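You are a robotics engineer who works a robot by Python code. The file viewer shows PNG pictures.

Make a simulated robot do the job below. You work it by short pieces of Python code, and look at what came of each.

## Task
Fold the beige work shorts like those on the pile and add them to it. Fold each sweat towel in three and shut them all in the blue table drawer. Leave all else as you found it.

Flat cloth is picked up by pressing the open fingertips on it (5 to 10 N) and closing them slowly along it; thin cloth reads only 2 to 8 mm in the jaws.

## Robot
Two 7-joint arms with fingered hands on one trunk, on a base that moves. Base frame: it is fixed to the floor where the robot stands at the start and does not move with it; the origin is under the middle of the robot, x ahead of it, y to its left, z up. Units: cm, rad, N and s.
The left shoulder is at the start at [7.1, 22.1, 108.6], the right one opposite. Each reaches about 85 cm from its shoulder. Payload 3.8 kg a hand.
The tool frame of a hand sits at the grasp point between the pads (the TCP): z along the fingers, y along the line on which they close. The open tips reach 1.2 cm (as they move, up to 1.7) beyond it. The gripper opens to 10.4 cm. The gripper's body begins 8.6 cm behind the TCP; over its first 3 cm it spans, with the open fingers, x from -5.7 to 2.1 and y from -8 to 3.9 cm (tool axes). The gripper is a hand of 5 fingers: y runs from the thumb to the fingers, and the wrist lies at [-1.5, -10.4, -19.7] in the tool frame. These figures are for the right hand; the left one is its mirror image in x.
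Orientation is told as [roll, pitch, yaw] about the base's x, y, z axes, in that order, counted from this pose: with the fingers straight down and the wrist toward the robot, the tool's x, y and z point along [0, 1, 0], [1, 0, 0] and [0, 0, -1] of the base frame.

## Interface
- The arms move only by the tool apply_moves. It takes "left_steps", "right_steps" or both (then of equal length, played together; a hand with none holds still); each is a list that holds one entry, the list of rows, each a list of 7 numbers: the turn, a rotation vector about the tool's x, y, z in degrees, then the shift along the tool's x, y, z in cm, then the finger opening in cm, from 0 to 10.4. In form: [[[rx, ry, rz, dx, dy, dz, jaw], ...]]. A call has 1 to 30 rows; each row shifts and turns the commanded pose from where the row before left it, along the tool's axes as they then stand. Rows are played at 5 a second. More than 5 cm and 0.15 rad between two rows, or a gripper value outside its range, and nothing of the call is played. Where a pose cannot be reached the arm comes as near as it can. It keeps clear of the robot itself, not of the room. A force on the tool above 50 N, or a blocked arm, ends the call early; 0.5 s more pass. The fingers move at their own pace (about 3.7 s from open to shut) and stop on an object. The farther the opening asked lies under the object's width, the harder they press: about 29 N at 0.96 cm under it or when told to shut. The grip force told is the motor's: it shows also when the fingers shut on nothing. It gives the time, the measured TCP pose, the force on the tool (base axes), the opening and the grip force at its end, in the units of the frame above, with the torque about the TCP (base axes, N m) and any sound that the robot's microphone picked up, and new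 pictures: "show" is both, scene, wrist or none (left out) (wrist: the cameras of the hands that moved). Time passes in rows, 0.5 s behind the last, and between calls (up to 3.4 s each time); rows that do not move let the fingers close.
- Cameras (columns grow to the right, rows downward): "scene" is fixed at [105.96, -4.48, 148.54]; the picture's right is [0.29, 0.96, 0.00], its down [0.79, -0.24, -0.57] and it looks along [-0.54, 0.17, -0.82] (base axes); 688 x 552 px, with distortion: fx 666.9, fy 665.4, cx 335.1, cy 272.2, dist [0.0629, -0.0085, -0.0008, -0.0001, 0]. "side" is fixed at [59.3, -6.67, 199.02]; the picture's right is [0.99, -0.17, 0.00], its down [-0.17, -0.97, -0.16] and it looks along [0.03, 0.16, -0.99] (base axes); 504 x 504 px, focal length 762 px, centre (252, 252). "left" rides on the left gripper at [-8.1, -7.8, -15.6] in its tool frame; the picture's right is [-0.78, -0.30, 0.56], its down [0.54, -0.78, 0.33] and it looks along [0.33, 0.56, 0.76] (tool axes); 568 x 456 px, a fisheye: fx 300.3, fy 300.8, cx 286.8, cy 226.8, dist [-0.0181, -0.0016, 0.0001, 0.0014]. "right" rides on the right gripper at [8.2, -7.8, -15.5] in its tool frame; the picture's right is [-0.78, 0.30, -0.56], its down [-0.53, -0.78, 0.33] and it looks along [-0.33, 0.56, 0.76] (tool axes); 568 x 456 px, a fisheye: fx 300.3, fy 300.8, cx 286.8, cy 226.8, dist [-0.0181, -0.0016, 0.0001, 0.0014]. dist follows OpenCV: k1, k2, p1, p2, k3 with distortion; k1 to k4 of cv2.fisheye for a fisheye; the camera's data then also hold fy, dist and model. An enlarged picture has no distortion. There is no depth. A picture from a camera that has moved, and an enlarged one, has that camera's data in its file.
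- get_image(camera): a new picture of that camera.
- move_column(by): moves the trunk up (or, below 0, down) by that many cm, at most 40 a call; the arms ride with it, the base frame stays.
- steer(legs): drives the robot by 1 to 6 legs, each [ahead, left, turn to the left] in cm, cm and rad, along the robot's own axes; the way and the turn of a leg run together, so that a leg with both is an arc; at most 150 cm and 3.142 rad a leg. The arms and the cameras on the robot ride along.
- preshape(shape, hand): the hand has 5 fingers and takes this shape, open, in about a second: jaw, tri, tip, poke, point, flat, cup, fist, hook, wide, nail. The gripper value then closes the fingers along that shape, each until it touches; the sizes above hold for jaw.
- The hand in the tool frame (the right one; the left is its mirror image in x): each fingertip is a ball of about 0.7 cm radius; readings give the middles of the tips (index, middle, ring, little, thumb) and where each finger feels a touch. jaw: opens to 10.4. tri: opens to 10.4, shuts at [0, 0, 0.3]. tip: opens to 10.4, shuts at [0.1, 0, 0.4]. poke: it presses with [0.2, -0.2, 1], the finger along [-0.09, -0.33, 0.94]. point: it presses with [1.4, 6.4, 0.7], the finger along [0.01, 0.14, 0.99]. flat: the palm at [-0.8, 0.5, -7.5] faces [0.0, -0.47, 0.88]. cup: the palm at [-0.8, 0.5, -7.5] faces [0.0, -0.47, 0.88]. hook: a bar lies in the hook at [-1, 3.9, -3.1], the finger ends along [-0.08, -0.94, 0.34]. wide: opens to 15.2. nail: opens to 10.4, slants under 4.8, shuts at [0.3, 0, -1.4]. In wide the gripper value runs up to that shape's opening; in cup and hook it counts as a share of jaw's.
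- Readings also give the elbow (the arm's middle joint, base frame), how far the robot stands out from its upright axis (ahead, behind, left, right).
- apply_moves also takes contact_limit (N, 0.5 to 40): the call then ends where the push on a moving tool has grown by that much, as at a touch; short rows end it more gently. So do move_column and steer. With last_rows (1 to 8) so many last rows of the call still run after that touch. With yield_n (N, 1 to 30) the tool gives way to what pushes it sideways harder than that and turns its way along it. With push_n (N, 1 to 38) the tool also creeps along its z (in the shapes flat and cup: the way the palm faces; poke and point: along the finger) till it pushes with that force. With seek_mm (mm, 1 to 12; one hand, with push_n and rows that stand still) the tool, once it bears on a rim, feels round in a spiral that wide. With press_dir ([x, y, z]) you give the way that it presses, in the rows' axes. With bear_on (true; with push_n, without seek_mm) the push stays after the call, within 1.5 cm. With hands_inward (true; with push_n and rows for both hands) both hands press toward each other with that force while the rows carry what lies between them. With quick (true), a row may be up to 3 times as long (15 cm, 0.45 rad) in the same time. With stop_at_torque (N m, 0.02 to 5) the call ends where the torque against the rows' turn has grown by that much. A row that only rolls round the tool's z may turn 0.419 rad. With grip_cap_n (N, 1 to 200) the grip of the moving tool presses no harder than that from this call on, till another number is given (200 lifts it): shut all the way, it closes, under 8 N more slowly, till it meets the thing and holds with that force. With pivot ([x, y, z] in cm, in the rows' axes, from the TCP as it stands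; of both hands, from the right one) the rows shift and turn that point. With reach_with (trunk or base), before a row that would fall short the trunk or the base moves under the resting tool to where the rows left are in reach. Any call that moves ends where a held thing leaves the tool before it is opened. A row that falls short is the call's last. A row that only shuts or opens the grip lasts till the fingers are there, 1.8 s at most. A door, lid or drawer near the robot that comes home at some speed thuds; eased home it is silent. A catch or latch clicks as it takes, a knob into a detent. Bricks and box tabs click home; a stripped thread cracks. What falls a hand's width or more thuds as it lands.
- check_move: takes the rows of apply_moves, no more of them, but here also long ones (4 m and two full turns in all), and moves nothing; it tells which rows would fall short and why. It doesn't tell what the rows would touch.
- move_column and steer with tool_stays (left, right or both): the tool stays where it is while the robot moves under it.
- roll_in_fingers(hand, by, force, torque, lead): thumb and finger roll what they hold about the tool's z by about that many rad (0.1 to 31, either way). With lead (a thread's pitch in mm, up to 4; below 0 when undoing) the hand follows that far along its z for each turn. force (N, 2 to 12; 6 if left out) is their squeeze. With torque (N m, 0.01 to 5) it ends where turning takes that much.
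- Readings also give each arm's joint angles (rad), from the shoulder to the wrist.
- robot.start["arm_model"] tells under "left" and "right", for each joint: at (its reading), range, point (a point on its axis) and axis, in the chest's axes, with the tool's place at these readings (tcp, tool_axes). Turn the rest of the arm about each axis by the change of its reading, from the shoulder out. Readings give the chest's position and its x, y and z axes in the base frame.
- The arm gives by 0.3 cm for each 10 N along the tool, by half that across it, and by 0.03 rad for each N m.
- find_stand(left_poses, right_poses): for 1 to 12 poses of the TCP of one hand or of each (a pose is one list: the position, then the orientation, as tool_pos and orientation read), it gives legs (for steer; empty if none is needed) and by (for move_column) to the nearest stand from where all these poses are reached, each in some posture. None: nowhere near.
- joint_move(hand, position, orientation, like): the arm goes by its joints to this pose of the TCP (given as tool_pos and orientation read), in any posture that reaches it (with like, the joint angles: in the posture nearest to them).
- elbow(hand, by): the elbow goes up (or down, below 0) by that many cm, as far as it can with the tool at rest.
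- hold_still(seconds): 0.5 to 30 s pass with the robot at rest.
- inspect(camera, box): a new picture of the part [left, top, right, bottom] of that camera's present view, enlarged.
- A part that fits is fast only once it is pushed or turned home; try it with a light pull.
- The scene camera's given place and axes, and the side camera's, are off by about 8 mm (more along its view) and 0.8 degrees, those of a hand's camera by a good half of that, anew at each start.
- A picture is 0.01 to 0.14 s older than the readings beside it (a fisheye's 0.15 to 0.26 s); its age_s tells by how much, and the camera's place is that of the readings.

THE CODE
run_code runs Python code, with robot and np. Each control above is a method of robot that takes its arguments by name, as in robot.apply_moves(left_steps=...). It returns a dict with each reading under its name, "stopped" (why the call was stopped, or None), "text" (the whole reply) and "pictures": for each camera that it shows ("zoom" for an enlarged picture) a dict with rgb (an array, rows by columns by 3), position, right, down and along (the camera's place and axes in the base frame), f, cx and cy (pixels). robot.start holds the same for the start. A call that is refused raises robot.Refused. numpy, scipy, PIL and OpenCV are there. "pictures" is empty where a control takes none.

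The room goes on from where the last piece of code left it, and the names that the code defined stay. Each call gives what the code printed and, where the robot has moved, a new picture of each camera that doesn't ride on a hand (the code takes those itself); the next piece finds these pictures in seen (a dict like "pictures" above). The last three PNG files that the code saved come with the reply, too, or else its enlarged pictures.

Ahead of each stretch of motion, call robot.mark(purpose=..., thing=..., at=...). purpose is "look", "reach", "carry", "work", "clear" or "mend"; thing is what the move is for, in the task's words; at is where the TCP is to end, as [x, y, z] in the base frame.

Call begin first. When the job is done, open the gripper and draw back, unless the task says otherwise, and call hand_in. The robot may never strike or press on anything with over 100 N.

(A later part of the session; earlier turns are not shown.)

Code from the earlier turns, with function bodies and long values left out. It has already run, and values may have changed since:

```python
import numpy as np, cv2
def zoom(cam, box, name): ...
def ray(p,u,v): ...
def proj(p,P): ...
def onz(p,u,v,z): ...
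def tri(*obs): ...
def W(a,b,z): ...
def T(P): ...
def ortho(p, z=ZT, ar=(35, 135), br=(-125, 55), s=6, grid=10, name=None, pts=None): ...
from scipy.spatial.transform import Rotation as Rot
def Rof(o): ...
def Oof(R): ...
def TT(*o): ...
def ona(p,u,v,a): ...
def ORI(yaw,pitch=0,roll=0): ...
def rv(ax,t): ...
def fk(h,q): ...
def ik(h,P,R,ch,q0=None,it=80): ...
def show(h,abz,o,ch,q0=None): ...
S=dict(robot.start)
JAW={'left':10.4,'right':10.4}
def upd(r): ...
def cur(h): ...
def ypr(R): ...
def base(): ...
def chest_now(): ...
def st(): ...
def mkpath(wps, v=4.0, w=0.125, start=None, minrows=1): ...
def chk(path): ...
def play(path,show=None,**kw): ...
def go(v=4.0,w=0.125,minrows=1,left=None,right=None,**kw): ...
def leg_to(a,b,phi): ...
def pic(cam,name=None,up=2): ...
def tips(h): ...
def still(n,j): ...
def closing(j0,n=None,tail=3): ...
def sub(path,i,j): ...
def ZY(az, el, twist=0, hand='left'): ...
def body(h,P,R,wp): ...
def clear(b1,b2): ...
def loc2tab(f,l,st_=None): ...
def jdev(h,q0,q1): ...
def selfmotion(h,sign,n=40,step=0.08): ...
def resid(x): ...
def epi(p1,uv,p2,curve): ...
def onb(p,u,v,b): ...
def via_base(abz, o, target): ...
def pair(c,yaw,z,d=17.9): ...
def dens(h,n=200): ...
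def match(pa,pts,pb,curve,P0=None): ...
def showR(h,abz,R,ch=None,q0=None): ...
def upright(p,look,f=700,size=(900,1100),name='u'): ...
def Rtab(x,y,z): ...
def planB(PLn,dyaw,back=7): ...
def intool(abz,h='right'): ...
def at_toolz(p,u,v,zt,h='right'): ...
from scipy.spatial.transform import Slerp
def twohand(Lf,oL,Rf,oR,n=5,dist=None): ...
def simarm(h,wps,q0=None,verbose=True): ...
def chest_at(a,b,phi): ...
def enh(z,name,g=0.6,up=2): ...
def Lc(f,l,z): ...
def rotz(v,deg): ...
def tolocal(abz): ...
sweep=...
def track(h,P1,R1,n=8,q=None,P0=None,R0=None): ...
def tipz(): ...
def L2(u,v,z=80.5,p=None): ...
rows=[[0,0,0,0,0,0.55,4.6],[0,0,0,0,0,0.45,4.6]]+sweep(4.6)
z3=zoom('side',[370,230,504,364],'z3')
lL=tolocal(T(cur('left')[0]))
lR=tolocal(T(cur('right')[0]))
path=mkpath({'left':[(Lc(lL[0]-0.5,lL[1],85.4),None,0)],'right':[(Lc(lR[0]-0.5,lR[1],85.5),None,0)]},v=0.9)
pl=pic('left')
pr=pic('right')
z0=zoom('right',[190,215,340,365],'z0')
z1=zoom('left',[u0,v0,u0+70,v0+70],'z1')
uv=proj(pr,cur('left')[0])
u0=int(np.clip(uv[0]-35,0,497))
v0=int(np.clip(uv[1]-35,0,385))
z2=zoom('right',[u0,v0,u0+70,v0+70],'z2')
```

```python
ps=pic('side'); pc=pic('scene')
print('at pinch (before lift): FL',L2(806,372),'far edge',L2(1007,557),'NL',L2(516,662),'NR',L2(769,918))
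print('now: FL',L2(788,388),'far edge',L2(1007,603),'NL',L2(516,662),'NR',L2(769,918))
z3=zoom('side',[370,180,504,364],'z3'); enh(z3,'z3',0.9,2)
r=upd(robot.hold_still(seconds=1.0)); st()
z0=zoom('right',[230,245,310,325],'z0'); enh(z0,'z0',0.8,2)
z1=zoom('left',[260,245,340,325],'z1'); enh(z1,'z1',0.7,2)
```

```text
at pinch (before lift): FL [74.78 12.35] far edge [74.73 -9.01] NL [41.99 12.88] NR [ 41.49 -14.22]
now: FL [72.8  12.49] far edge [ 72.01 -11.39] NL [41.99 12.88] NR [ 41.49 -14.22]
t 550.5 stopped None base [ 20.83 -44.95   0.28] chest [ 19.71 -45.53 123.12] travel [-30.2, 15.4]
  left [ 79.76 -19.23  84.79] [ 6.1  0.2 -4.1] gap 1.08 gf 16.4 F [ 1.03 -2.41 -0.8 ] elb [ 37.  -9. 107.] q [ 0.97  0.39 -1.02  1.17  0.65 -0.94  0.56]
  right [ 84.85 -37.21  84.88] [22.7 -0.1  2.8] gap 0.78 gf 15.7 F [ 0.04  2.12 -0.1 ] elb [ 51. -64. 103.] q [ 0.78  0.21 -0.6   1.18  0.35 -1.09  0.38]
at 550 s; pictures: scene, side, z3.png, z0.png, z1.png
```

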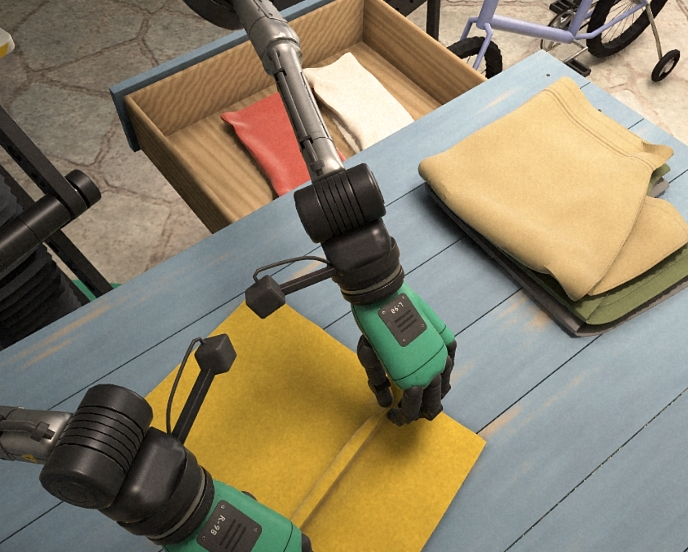

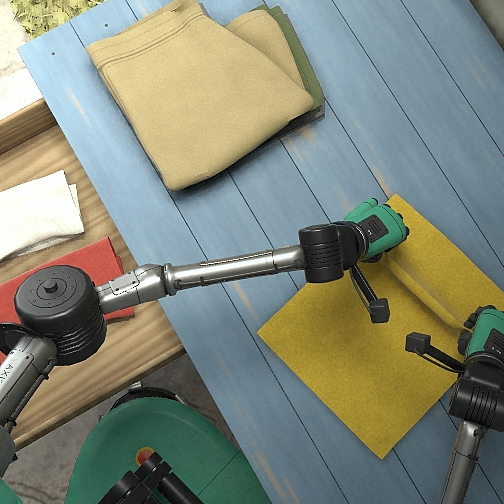

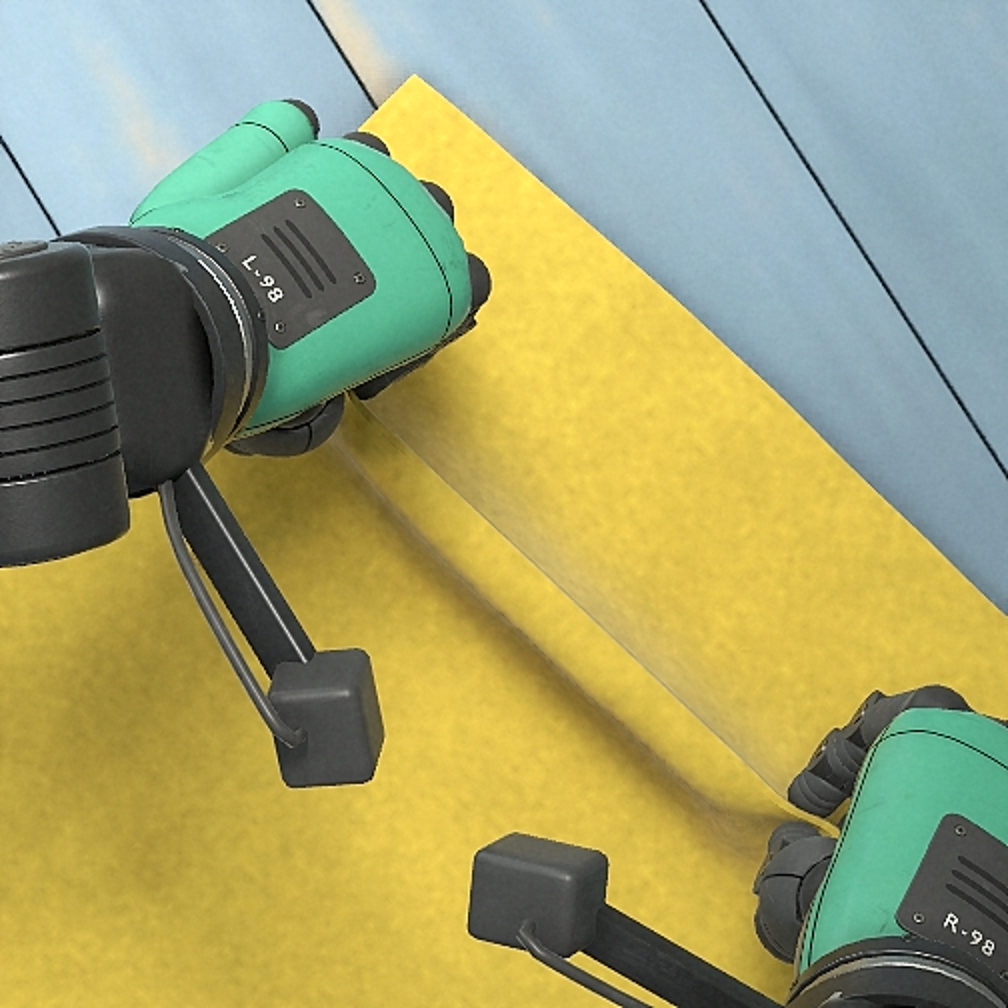

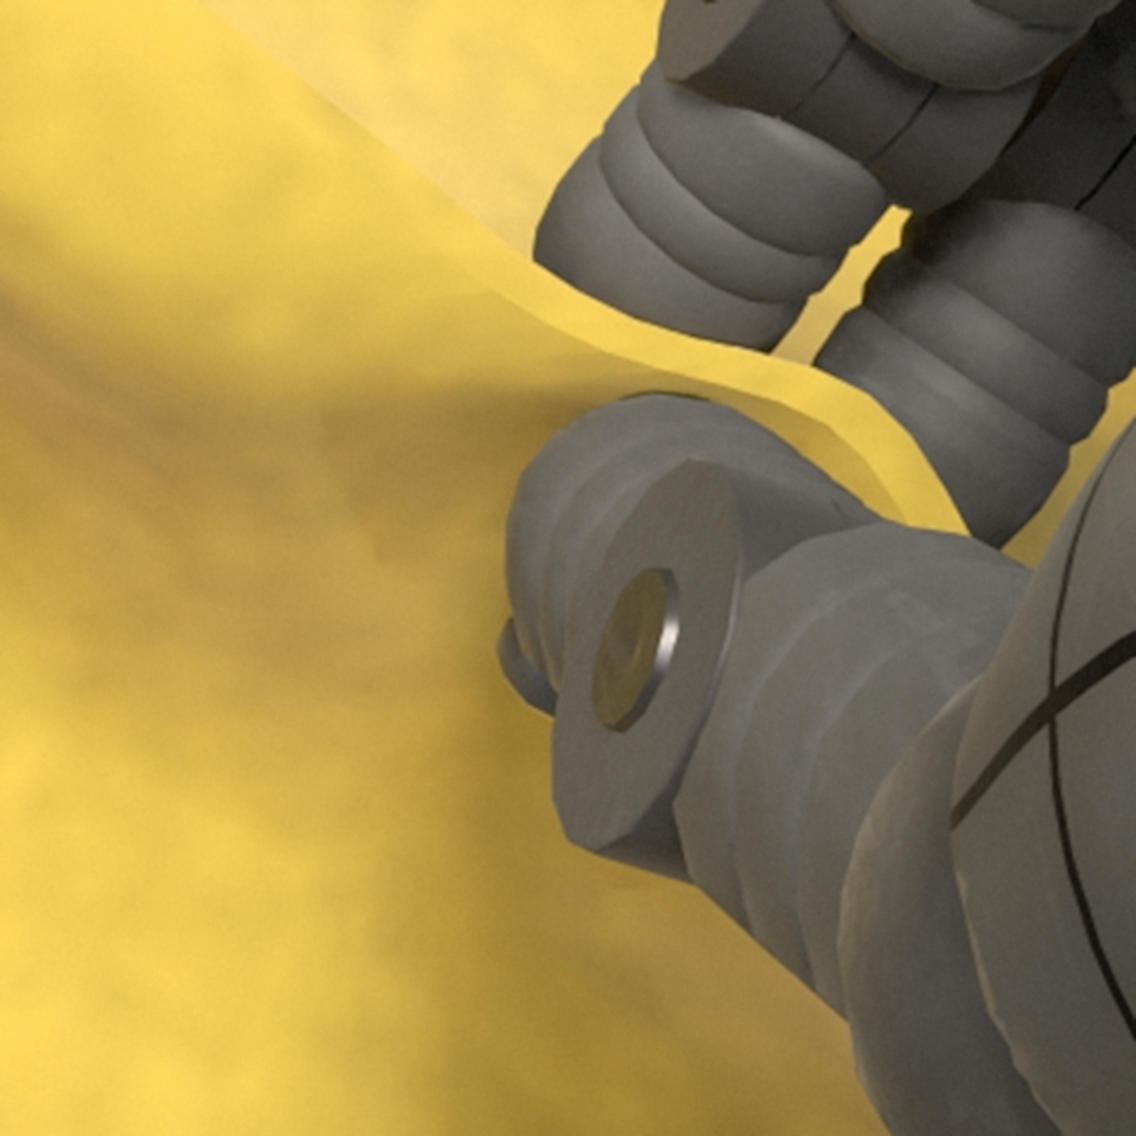

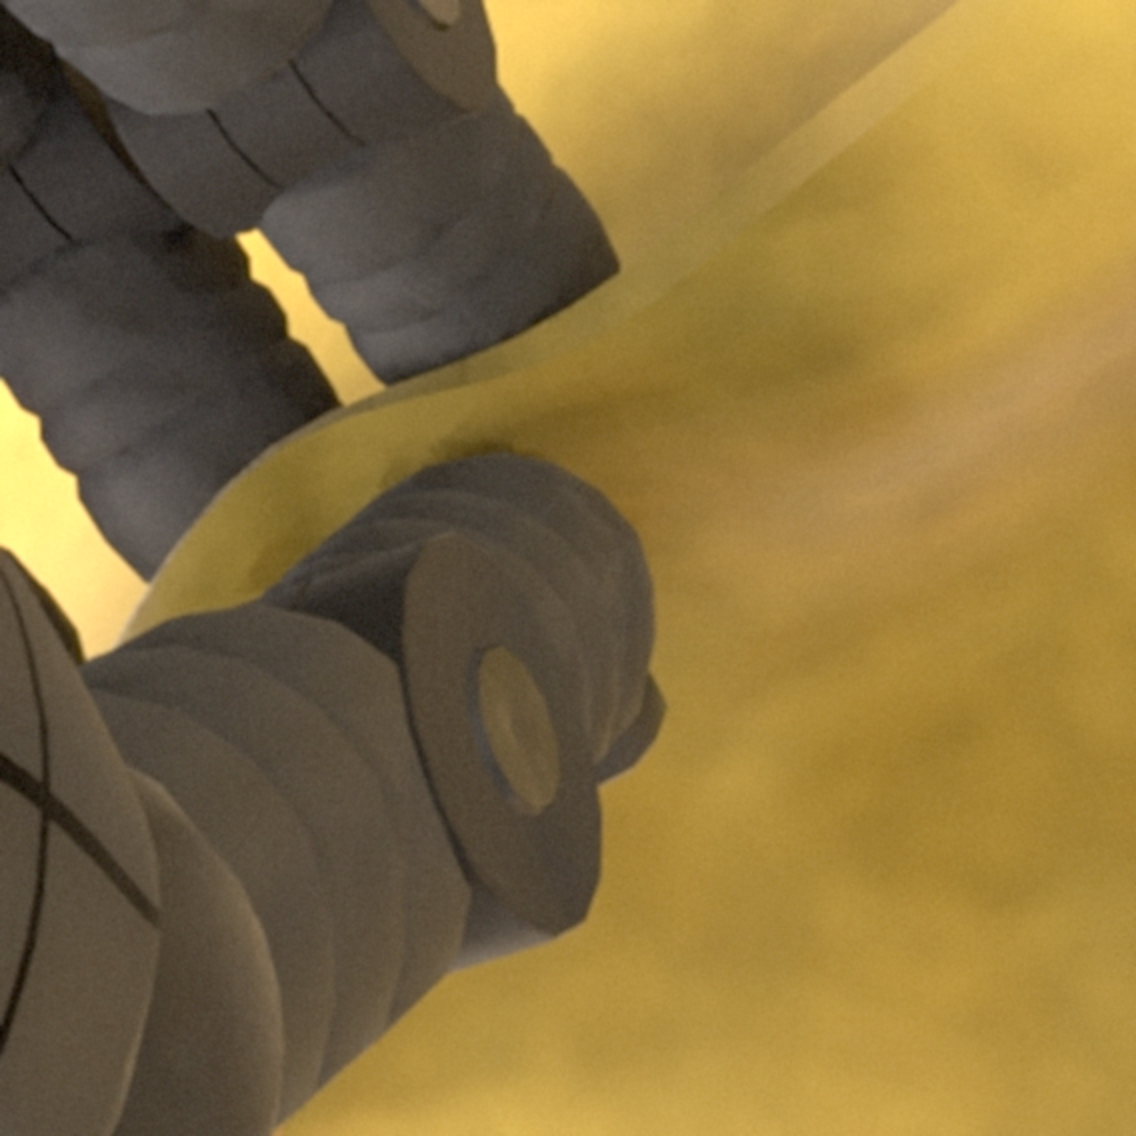

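```python
def simseq(h,wps,ch,q,n=3,P0=None,R0=None,verbose=True):
    for abz,o in wps:
        P1=W(*abz); R1=ORI(*o)
        if P0 is None: P0,R0=P1,R1
        sl=Slerp([0,1],Rot.from_matrix([R0,R1]))
        for s in np.linspace(0,1,n+1)[1:]: q,e,wp=ik(h,P0+(P1-P0)*s,sl(s).as_matrix(),ch,q)
        P0,R0=P1,R1
        if verbose: print(h[0],np.round(abz,1),'e%.1f'%e,q.round(2),'elb',T(wp[3]).round(0),'ext %.0f'%np.linalg.norm(wp[5]-wp[1]))
    return q
x0=-2.8
for tgt in [(20.5,-45,1.5),(20.5,-50,1.5)]:
    print(tgt)
    for h,a,yaw,rol in(('left',20.2,78,-3),('right',38.2,92,0)):
        abz,o=via_base((a,3,111),(yaw,18,rol),tgt)
        P0,R0=cur(h)
        q=simseq(h,[(abz,o)],chest_now(),np.array(S[h+'_joint angles']),n=8,P0=P0,R0=R0)
        simseq(h,[((a,3,111),(yaw,18,rol)),((a,x0+0.7,95),(yaw,10,rol)),((a,x0-2.8,89.5),(yaw,6,rol)),((a,x0-7.8,84),(yaw,3,rol)),((a,x0-12.8,79),(yaw,0,rol)),((a,x0-9,75.4),(yaw,0,rol)),((a,x0-0.7,69),(yaw,0,rol))],chest_at(*tgt),q)
print(S['stands out'])
```

```text
(20.5, -45, 1.5)
l [ 65.9 -28.3 111. ] e0.0 [ 1.03  0.44 -0.9   2.2   0.26 -1.9   1.38] elb [ 37.  -7. 109.] ext 34
l [ 20.2   3.  111. ] e0.0 [ 1.03  0.44 -0.9   2.2   0.26 -1.9   1.38] elb [-10. -16. 109.] ext 34
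l [20.2 -2.1 95. ] e0.0 [ 0.75  0.55 -1.11  2.22  0.09 -1.74  1.54] elb [-13. -22. 103.] ext 33
l [20.2 -5.6 89.5] e0.0 [ 0.65  0.56 -1.19  2.21  0.04 -1.71  1.6 ] elb [-13. -24. 102.] ext 33
l [ 20.2 -10.6  84. ] e0.0 [ 0.55  0.58 -1.3   2.2  -0.07 -1.68  1.68] elb [-14. -27. 100.] ext 34
l [ 20.2 -15.6  79. ] e0.0 [ 0.45  0.58 -1.4   2.16 -0.16 -1.65  1.76] elb [-14. -29.  99.] ext 35
l [ 20.2 -11.8  75.4] e0.0 [ 0.48  0.55 -1.38  1.99 -0.12 -1.51  1.76] elb [-13. -29.  99.] ext 39
l [20.2 -3.5 69. ] e0.0 [ 0.56  0.44 -1.34  1.59 -0.06 -1.23  1.72] elb [-10. -26.  99.] ext 48
r [ 72.  -45.2 111. ] e0.0 [ 0.84  0.73 -0.39  1.97  1.35 -1.45 -0.64] elb [ 52. -79. 109.] ext 39
r [ 38.2   3.  111. ] e0.0 [ 0.84  0.73 -0.39  1.97  1.35 -1.45 -0.64] elb [ 63. -28. 109.] ext 39
r [38.2 -2.1 95. ] e0.0 [ 0.42  0.82 -0.4   2.04  1.27 -1.23 -0.73] elb [ 64. -36. 104.] ext 38
r [38.2 -5.6 89.5] e0.0 [ 0.27  0.85 -0.42  2.06  1.25 -1.16 -0.75] elb [ 65. -39. 104.] ext 37
r [ 38.2 -10.6  84. ] e0.0 [ 0.07  0.9  -0.42  2.1   1.21 -1.04 -0.78] elb [ 65. -43. 104.] ext 36
r [ 38.2 -15.6  79. ] e0.0 [-0.09  0.94 -0.44  2.11  1.17 -0.93 -0.82] elb [ 66. -46. 104.] ext 36
r [ 38.2 -11.8  75.4] e0.0 [ 0.04  0.81 -0.52  1.89  1.18 -0.95 -0.93] elb [ 63. -43. 102.] ext 41
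r [38.2 -3.5 69. ] e0.0 [ 0.31  0.55 -0.61  1.39  1.23 -0.97 -1.18] elb [ 57. -36.  99.] ext 51
(20.5, -50, 1.5)
l [ 70.6 -26.6 111. ] e0.0 [ 1.93  0.27 -1.71  1.54  1.35 -1.89  2.81] elb [ 43. -11. 131.] ext 49
l [ 20.2   3.  111. ] e0.0 [ 1.93  0.27 -1.71  1.54  1.35 -1.89  2.81] elb [ -4. -18. 131.] ext 49
l [20.2 -2.1 95. ] e0.0 [ 1.59  0.26 -1.74  1.61  1.19 -1.86  2.94] elb [ -4. -17. 121.] ext 47
l [20.2 -5.6 89.5] e0.0 [ 1.39  0.26 -1.68  1.62  1.07 -1.92  2.95] elb [ -4. -17. 116.] ext 47
l [ 20.2 -10.6  84. ] e0.6 [ 1.17  0.27 -1.61  1.65  0.91 -1.96  2.95] elb [ -4. -20. 110.] ext 46
l [ 20.2 -15.6  79. ] e1.2 [ 0.98  0.27 -1.59  1.66  0.79 -1.96  2.95] elb [ -4. -22. 105.] ext 46
l [ 20.2 -11.8  75.4] e0.0 [ 0.97  0.2  -1.6   1.46  0.74 -1.87  2.88] elb [ -2. -23. 105.] ext 50
l [20.2 -3.5 69. ] e0.0 [ 0.97 -0.02 -1.62  0.84  0.72 -1.57  2.63] elb [  4. -23. 105.] ext 59
r [ 76.7 -43.5 111. ] e0.0 [ 1.46  0.5  -0.96  1.19  1.71 -1.89 -1.87] elb [ 58. -70. 120.] ext 55
r [ 38.2   3.  111. ] e0.0 [ 1.46  0.5  -0.96  1.19  1.71 -1.89 -1.87] elb [ 57. -23. 120.] ext 55
r [38.2 -2.1 95. ] e0.0 [ 1.15  0.6  -1.03  1.35  1.68 -1.73 -1.9 ] elb [ 59. -27. 112.] ext 52
r [38.2 -5.6 89.5] e0.0 [ 1.04  0.64 -1.06  1.4   1.67 -1.68 -1.9 ] elb [ 60. -29. 110.] ext 51
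r [ 38.2 -10.6  84. ] e0.0 [ 0.91  0.71 -1.1   1.5   1.66 -1.59 -1.89] elb [ 61. -31. 108.] ext 49
r [ 38.2 -15.6  79. ] e0.0 [ 0.79  0.75 -1.14  1.56  1.63 -1.51 -1.9 ] elb [ 62. -34. 106.] ext 48
r [ 38.2 -11.8  75.4] e0.0 [ 0.83  0.6  -1.16  1.28  1.61 -1.52 -2.04] elb [ 59. -31. 105.] ext 53
r [38.2 -3.5 69. ] e1.1 [ 1.04  0.02 -1.18  0.12  1.57 -1.5  -2.58] elb [ 43. -24. 107.] ext 62
[69.0, 36.0, 39.0, 34.0]
at 550 s; pictures: none, as the robot has not moved
```

```python
tgt=(20.5,-45,1.5)
Lf,oL=via_base((20.3,3.5,111),(80,24,-3.5),tgt); Rf,oR=via_base((38.2,3.5,111),(95,24,2),tgt)
print(np.round(tolocal(Lf),1),np.round(tolocal(Rf),1),oL,oR)
lf,rf=np.array(tolocal(Lf)),np.array(tolocal(Rf)); cf=(lf+rf)/2; vf=(lf-rf)
l0,r0=np.array(tolocal(T(cur('left')[0]))),np.array(tolocal(T(cur('right')[0]))); c0=(l0+r0)/2; v0=(l0-r0)
wl=[];wr=[]
for f,z,s,d in [(63.6,88,0.08,18.0),(61.5,97,0.35,17.9),(57,104,0.65,17.9),(cf[0],111,1,17.9)]:
    c=np.array([f,c0[1]+(cf[1]-c0[1])*s,z]); v=v0*(1-s)+vf*s; v[2]=0; v*=d/np.linalg.norm(v)
    wl.append((Lc(*(c+v/2)),tuple(np.array(ypr(cur('left')[1]))*(1-s)+np.array(oL)*s),0))
    wr.append((Lc(*(c-v/2)),tuple(np.array(ypr(cur('right')[1]))*(1-s)+np.array(oR)*s),0))
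simarm('left',wl); simarm('right',wr)
path=mkpath({'left':wl,'right':wr},v=[1.3,2.0,2.2,2.0]); c=chk(path); print(c[0],c[1][:40])
if c[1].startswith('every'):
    robot.mark(purpose='carry',thing='yellow sweat towel, to the drawer',at=list(W(38.2,-2.5,95)))
    r=play(path); st()
    pl=pic('left'); pr=pic('right')
    z0=zoom('right',[230,245,310,325],'z0'); enh(z0,'z0',0.8,2)
    ul=upright(pl,Lc(cf[0],cf[1],99),f=500,size=(900,900),name='ul')
    pc=pic('scene','scene0')
```

```text
[ 48.4   3.6 111. ] [ 49.6 -14.2 111. ] (np.float64(9.927261655500331), 24, -3.5) (np.float64(24.92726165550033), 24, 2)
left [ 79.8 -20.   88. ] err 6.75 [ 1.14 -0.17 -0.54  0.58  0.09 -1.94  2.61] elbow [ 44.6 -22.2 111.5] wrist [ 77.2 -26.4 110.3]
left [ 78.  -21.8  97. ] err 2.08 [ 1.43 -0.28 -0.65  0.28  0.26 -1.95  2.67] elbow [ 46.6 -25.  119.5] wrist [ 79.3 -28.7 118.2]
left [ 73.8 -24.4 104. ] err 2.95 [ 1.67 -0.35 -1.57  0.08  1.29 -1.96  2.74] elbow [ 46.4 -28.4 123.9] wrist [ 79.2 -30.8 125.1]
left [ 66.4 -28.2 111. ] err 12.12 [ 1.82 -0.35 -2.2   0.08  2.05 -1.96  2.79] elbow [ 46.3 -27.8 126. ] wrist [ 78.6 -30.4 131.7]
right [ 84.8 -37.2  88. ] err 7.07 [ 1.32  0.09 -1.02  0.39  1.49 -1.65 -2.28] elbow [ 56.8 -58.  115.2] wrist [ 86.1 -43.9 110.1]
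right [ 83.3 -38.9  97. ] err 2.75 [ 1.44  0.11 -0.98  0.39  1.49 -1.79 -2.33] elbow [ 57.6 -58.5 118.8] wrist [ 87.7 -45.1 117.9]
right [ 79.5 -41.4 104. ] err 0.01 [ 1.38  0.33 -0.9   0.89  1.56 -1.88 -2.1 ] elbow [ 58.4 -65.2 117.6] wrist [ 85.  -47.2 124.9]
right [ 72.5 -45.1 111. ] err 0.00 [ 1.26  0.62 -0.76  1.55  1.68 -1.89 -1.81] elbow [ 56.8 -73.9 115.8] wrist [ 75.1 -52.  132.1]
17 left hand would fall short: row 15, 16,
at 550 s; pictures: scene, side
```

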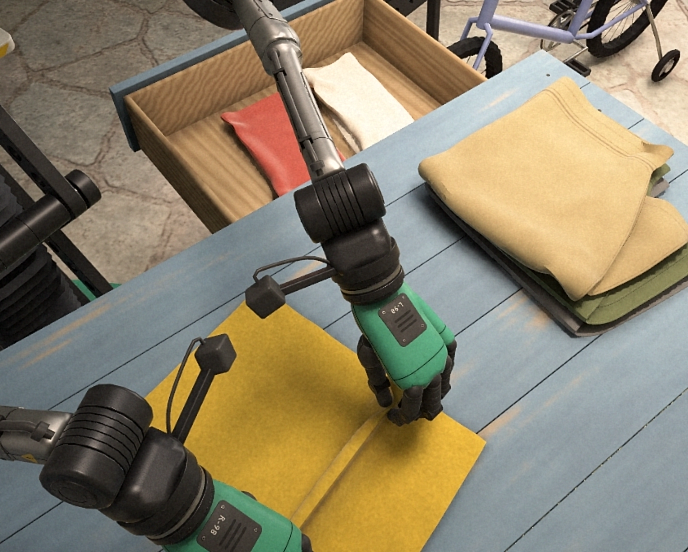

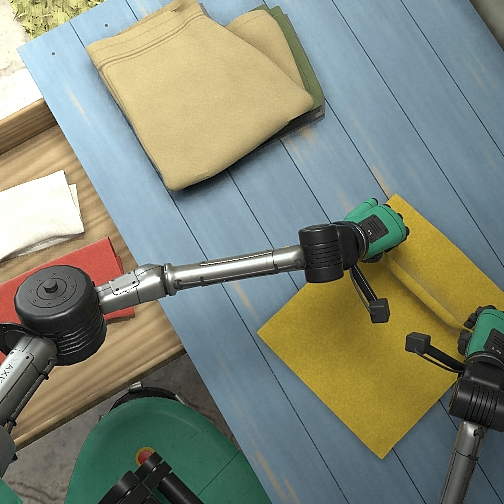

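```python
R0=np.array([[0,1,0],[1,0,0],[0,0,-1.]]).T
st()
chh=chest_now()
for h in('left','right'):
    pp,RR_,_,_=fk(h,np.array(S[h+'_joint angles'])); print(h,(chh[1]@pp+chh[0]-cur(h)[0]).round(2),np.degrees(Rot.from_matrix((chh[1]@RR_).T@cur(h)[1]).magnitude()).round(2))
x0=-2.8
def simall(tgt,pit):
    for h,a,yaw,rol in(('left',20.3,80,-3),('right',38.2,95,2)):
        abz,o=via_base((a,3.5,111),(yaw,pit,rol),tgt)
        Pa,Ra=cur(h)
        q=simseq(h,[(abz,o)],chest_now(),np.array(S[h+'_joint angles']),n=8,P0=Pa,R0=Ra)
        simseq(h,[((a,3.5,111),(yaw,pit,rol)),((a,x0+0.7,95),(yaw,12,rol)),((a,x0-2.8,89.5),(yaw,8,rol)),((a,x0-7.8,84),(yaw,4,rol)),((a,x0-12.8,79),(yaw,0,rol)),((a,x0-9,75.4),(yaw,0,rol)),((a,x0-0.7,69),(yaw,0,rol))],chest_at(*tgt),q)
simall((20.5,-45,1.5),20)
```

```text
t 550.5 stopped None base [ 20.83 -44.95   0.28] chest [ 19.71 -45.53 123.12] travel [-30.2, 15.4]
  left [ 79.76 -19.23  84.79] [ 6.1  0.2 -4.1] gap 1.08 gf 16.4 F [ 1.03 -2.41 -0.8 ] elb [ 37.  -9. 107.] q [ 0.97  0.39 -1.02  1.17  0.65 -0.94  0.56]
  right [ 84.85 -37.21  84.88] [22.7 -0.1  2.8] gap 0.78 gf 15.7 F [ 0.04  2.12 -0.1 ] elb [ 51. -64. 103.] q [ 0.78  0.21 -0.6   1.18  0.35 -1.09  0.38]
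left [-0.07  0.05 -0.01] 0.08
right [-0.07 -0.    0.01] 0.09
l [ 66.4 -28.2 111. ] e0.0 [ 1.05  0.59 -0.91  2.23  0.41 -1.63  1.04] elb [ 35.  -3. 110.] ext 33
l [ 20.3   3.5 111. ] e0.0 [ 1.05  0.59 -0.91  2.23  0.41 -1.63  1.04] elb [-14. -17. 110.] ext 33
l [20.3 -2.1 95. ] e0.0 [ 0.76  0.68 -1.12  2.27  0.17 -1.48  1.19] elb [-16. -23. 105.] ext 32
l [20.3 -5.6 89.5] e0.0 [ 0.67  0.69 -1.2   2.26  0.09 -1.44  1.24] elb [-16. -25. 103.] ext 32
l [ 20.3 -10.6  84. ] e0.0 [ 0.56  0.7  -1.3   2.25 -0.02 -1.42  1.32] elb [-17. -27. 102.] ext 32
l [ 20.3 -15.6  79. ] e0.0 [ 0.46  0.69 -1.38  2.21 -0.11 -1.39  1.38] elb [-17. -30. 101.] ext 33
l [ 20.3 -11.8  75.4] e0.0 [ 0.49  0.65 -1.37  2.03 -0.07 -1.25  1.37] elb [-16. -29. 100.] ext 38
l [20.3 -3.5 69. ] e0.0 [ 0.57  0.52 -1.34  1.62  0.01 -0.98  1.32] elb [-12. -26. 100.] ext 47
r [ 72.5 -45.1 111. ] e0.0 [ 0.62  0.54 -0.35  2.28  0.44 -1.57  0.53] elb [ 49. -75. 103.] ext 31
r [ 38.2   3.5 111. ] e0.0 [ 0.62  0.54 -0.35  2.28  0.44 -1.57  0.53] elb [ 58. -29. 103.] ext 31
r [38.2 -2.1 95. ] e0.0 [ 0.16  0.65 -0.39  2.34  0.27 -1.3   0.59] elb [ 60. -40.  99.] ext 30
r [38.2 -5.6 89.5] e0.0 [ 0.    0.69 -0.41  2.34  0.21 -1.22  0.63] elb [ 61. -44.  99.] ext 30
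r [ 38.2 -10.6  84. ] e0.0 [-0.19  0.73 -0.42  2.35  0.11 -1.13  0.68] elb [ 61. -48. 100.] ext 30
r [ 38.2 -15.6  79. ] e0.0 [-0.34  0.75 -0.45  2.32  0.02 -1.04  0.73] elb [ 61. -52. 101.] ext 30
r [ 38.2 -11.8  75.4] e0.0 [-0.21  0.67 -0.5   2.13  0.05 -0.97  0.68] elb [ 60. -49.  99.] ext 35
r [38.2 -3.5 69. ] e0.0 [ 0.07  0.5  -0.59  1.69  0.12 -0.82  0.57] elb [ 56. -42.  97.] ext 46
at 550 s; pictures: none, as the robot has not moved
```

```python
tgt=(20.5,-45,1.5)
Lf,oL=via_base((20.3,3.5,111),(80,20,-3.5),tgt); Rf,oR=via_base((38.2,3.5,111),(95,20,2),tgt)
lf,rf=np.array(tolocal(Lf)),np.array(tolocal(Rf)); cf=(lf+rf)/2; vf=(lf-rf)
la,ra=np.array(tolocal(T(cur('left')[0]))),np.array(tolocal(T(cur('right')[0]))); ca=(la+ra)/2; va=(la-ra)
wl=[];wr=[]
for f_,z_,s_,d_ in [(63.6,88,0.08,18.0),(61.5,97,0.35,17.9),(57,104,0.65,17.9),(cf[0],111,1,17.9)]:
    c_=np.array([f_,ca[1]+(cf[1]-ca[1])*s_,z_]); v_=va*(1-s_)+vf*s_; v_[2]=0; v_*=d_/np.linalg.norm(v_)
    wl.append((Lc(*(c_+v_/2)),tuple(np.array(ypr(cur('left')[1]))*(1-s_)+np.array(oL)*s_),0))
    wr.append((Lc(*(c_-v_/2)),tuple(np.array(ypr(cur('right')[1]))*(1-s_)+np.array(oR)*s_),0))
simarm('left',wl); simarm('right',wr)
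path=mkpath({'left':wl,'right':wr},v=[1.3,2.0,2.2,2.0]); c=chk(path); print(c[0],c[1][:40])
if c[1].startswith('every'):
    robot.mark(purpose='carry',thing='yellow sweat towel, to the drawer',at=list(W(38.2,-2.5,95)))
    r=play(path); st()
    pl=pic('left'); pr=pic('right')
    z0=zoom('right',[230,245,310,325],'z0'); enh(z0,'z0',0.8,2)
    ul=upright(pl,Lc(cf[0],cf[1],99),f=500,size=(900,900),name='ul')
    pc=pic('scene','scene0')
```

```text
left [ 79.8 -20.   88. ] err 0.00 [ 0.99  0.41 -1.01  1.27  0.63 -1.    0.61] elbow [ 37.3  -7.9 107.4] wrist [ 68.5 -18.3 107.2]
left [ 78.  -21.8  97. ] err 0.00 [ 1.02  0.5  -0.97  1.57  0.57 -1.18  0.75] elbow [ 36.3  -5.6 108.8] wrist [ 64.9 -20.7 115.1]
left [ 73.8 -24.4 104. ] err 0.02 [ 1.03  0.57 -0.94  1.88  0.5  -1.35  0.9 ] elbow [ 35.2  -3.9 109.6] wrist [ 59.  -23.9 120.7]
left [ 66.4 -28.2 111. ] err 0.00 [ 1.06  0.6  -0.92  2.23  0.42 -1.61  1.06] elbow [ 35.1  -3.1 110.6] wrist [ 49.6 -28.4 125.8]
right [ 84.8 -37.2  88. ] err 0.00 [ 0.78  0.23 -0.59  1.27  0.35 -1.14  0.39] elbow [ 50.9 -65.  102.8] wrist [ 75.6 -43.8 107.3]
right [ 83.3 -38.9  97. ] err 0.03 [ 0.77  0.33 -0.54  1.58  0.37 -1.3   0.43] elbow [ 51.  -67.9 103. ] wrist [ 72.5 -46.2 115.2]
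right [ 79.5 -41.4 104. ] err 0.01 [ 0.71  0.43 -0.47  1.9   0.39 -1.42  0.47] elbow [ 50.2 -71.3 102.8] wrist [ 67.1 -49.5 120.8]
right [ 72.5 -45.1 111. ] err 0.00 [ 0.62  0.54 -0.35  2.28  0.44 -1.57  0.53] elbow [ 48.6 -75.2 102.7] wrist [ 58.4 -54.  125.9]
17 every row is in reach
left fingertips at
t 554.3 stopped None base [ 20.82 -44.95   0.28] chest [ 19.68 -45.55 123.08] travel [-30.2, 15.4]
  left [ 66.33 -28.07 111.09] [ 9.8 20.  -3.5] gap 0.84 gf 15.4 F [ 1.5  0.3 -0.3] elb [ 35.  -3. 110.] q [ 1.05  0.6  -0.91  2.24  0.42 -1.61  1.04]
  right [ 72.47 -45.13 110.98] [24.8 20.1  1.9] gap 0.81 gf 15.7 F [ 0.5  -0.08 -0.2 ] elb [ 49. -75. 103.] q [ 0.62  0.54 -0.35  2.29  0.44 -1.57  0.53]
at 556 s; pictures: scene, side, z0.png, ul.png, scene0.png
```

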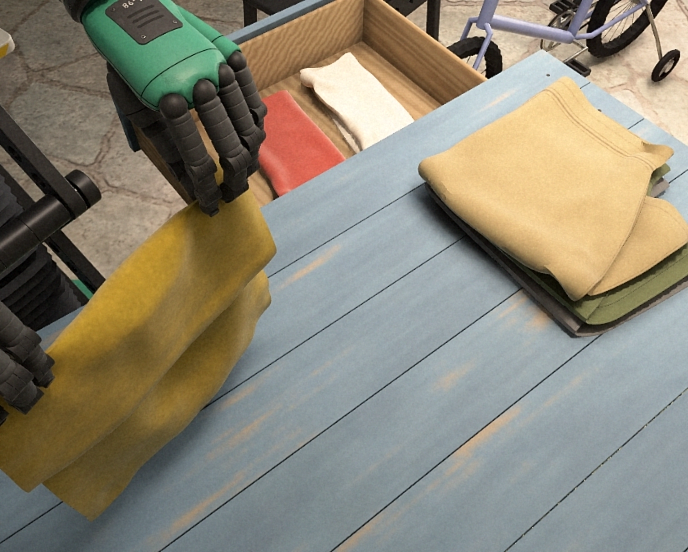

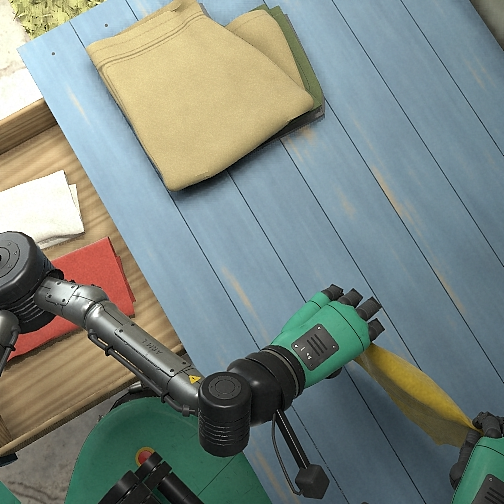

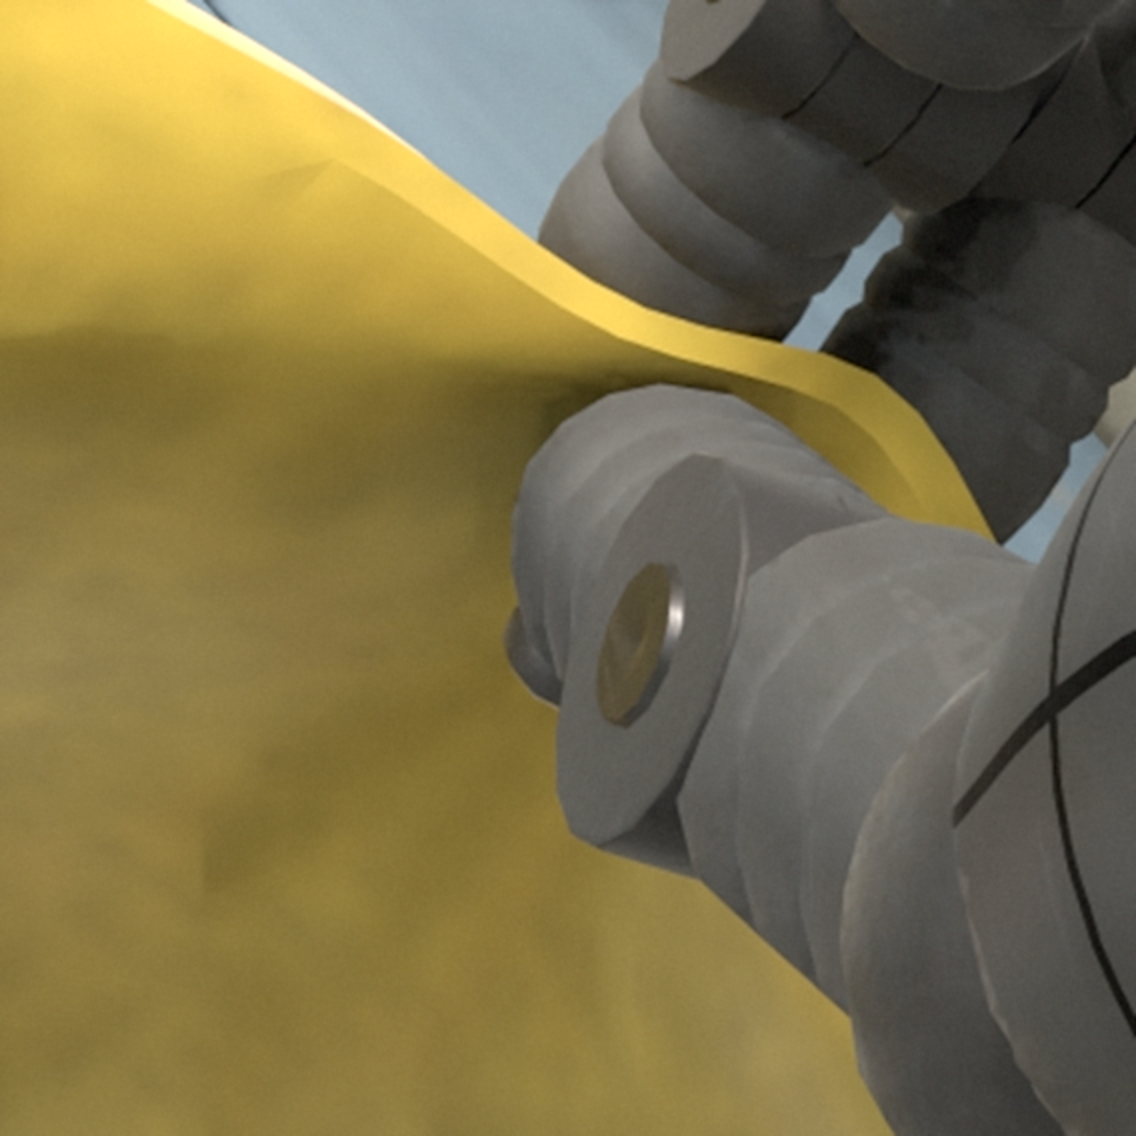

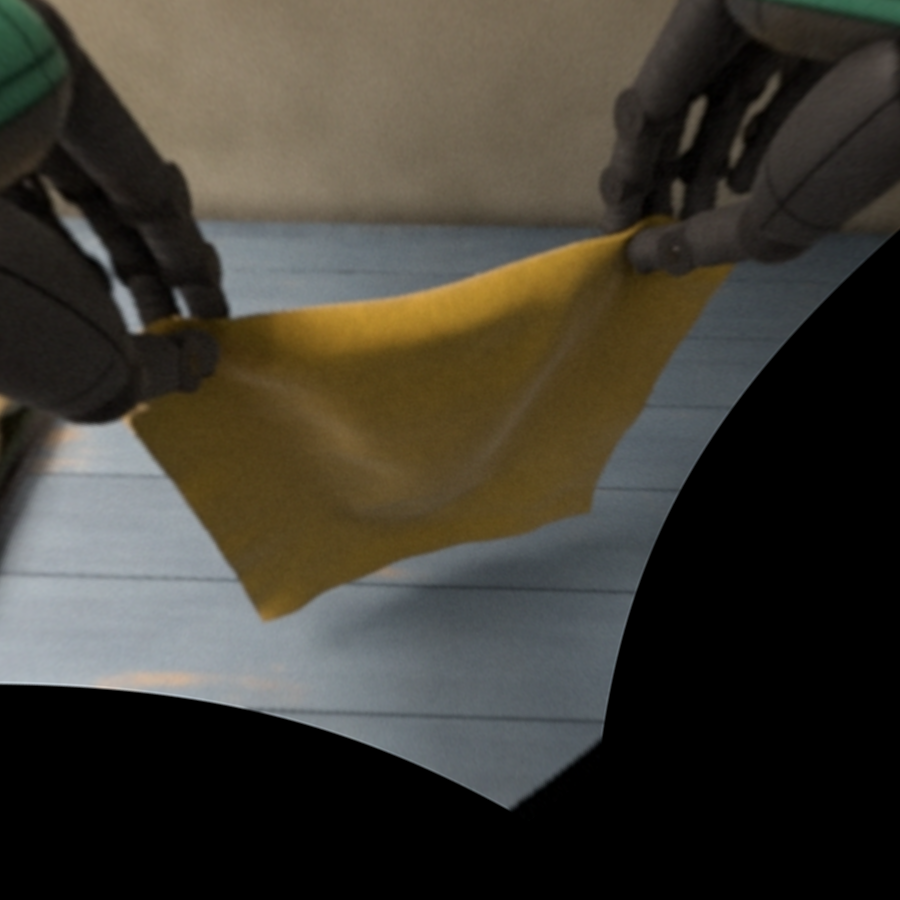

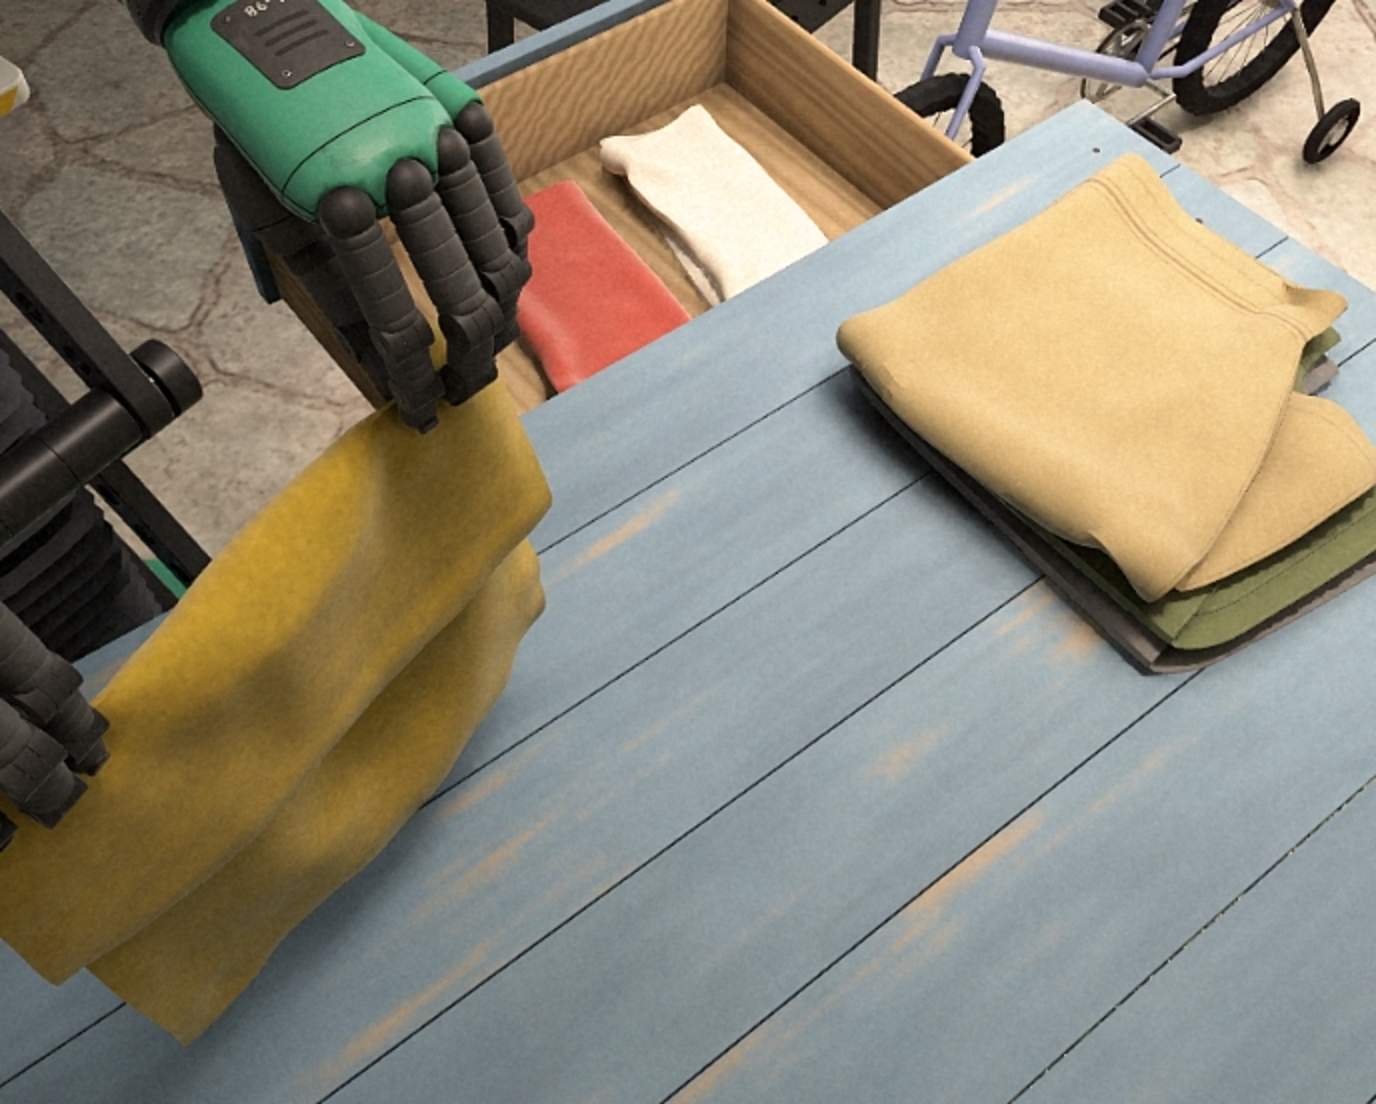

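```python
print('right bottom',TT((pc,188/2,1045/2),(ul,590,512)),'left bottom',TT((pc,545/2,610/2),(ul,265,620)))
z1=zoom('left',[260,245,340,325],'z1'); enh(z1,'z1',0.7,2)
```

```text
right bottom (array([ 72.  , -48.33,  85.28]), [0.22, 0.22]) left bottom (array([ 62.37, -22.83,  84.69]), [0.23, 0.23])
at 558 s; pictures: z1.png
```

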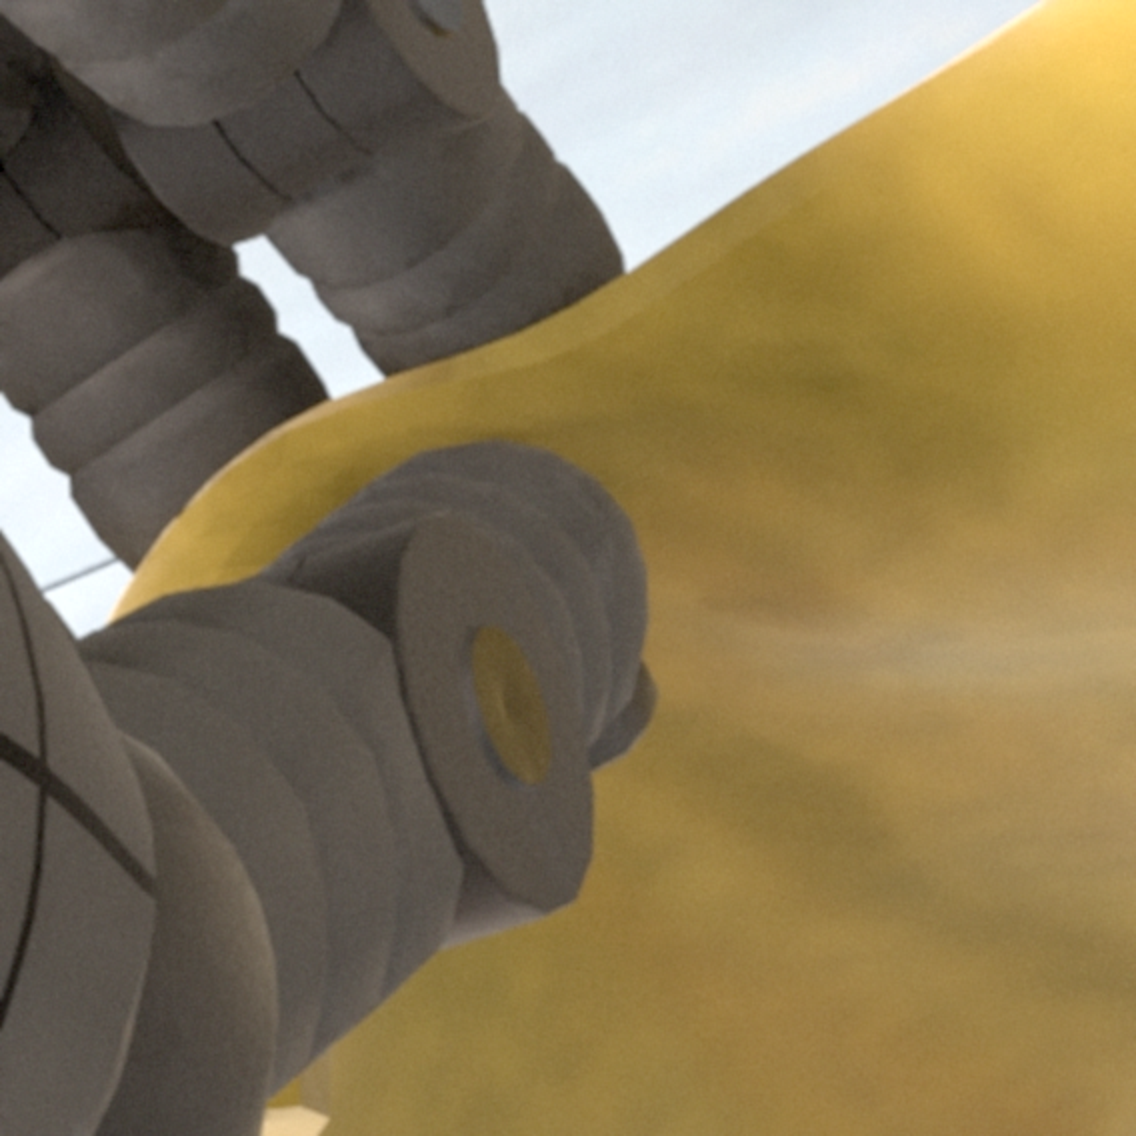

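```python
robot.mark(purpose='carry',thing='yellow sweat towel, to the drawer',at=list(W(38.2,3.5,111)))
r=upd(robot.steer(legs=[leg_to(20.5,-45,1.5)])); st()
ps=pic('side','side0'); pc=pic('scene','scene0')
```

```text
t 561.2 stopped None base [ 20.23 -45.34   1.5 ] chest [ 20.4  -46.39 123.08] travel [-30.2, 15.4]
  left [ 19.77   3.45 111.03] [79.9 19.9 -3.5] gap 0.81 gf 16.6 F [ 0.3   0.53 -0.4 ] elb [-14. -18. 110.] q [ 1.05  0.6  -0.91  2.23  0.42 -1.61  1.04]
  right [ 37.88   3.38 111.  ] [94.9 20.   1.8] gap 0.81 gf 15.8 F [ 0.4   0.49 -0.2 ] elb [ 58. -29. 103.] q [ 0.62  0.54 -0.35  2.29  0.44 -1.58  0.53]
at 562 s; pictures: scene, side, side0.png, scene0.png
```

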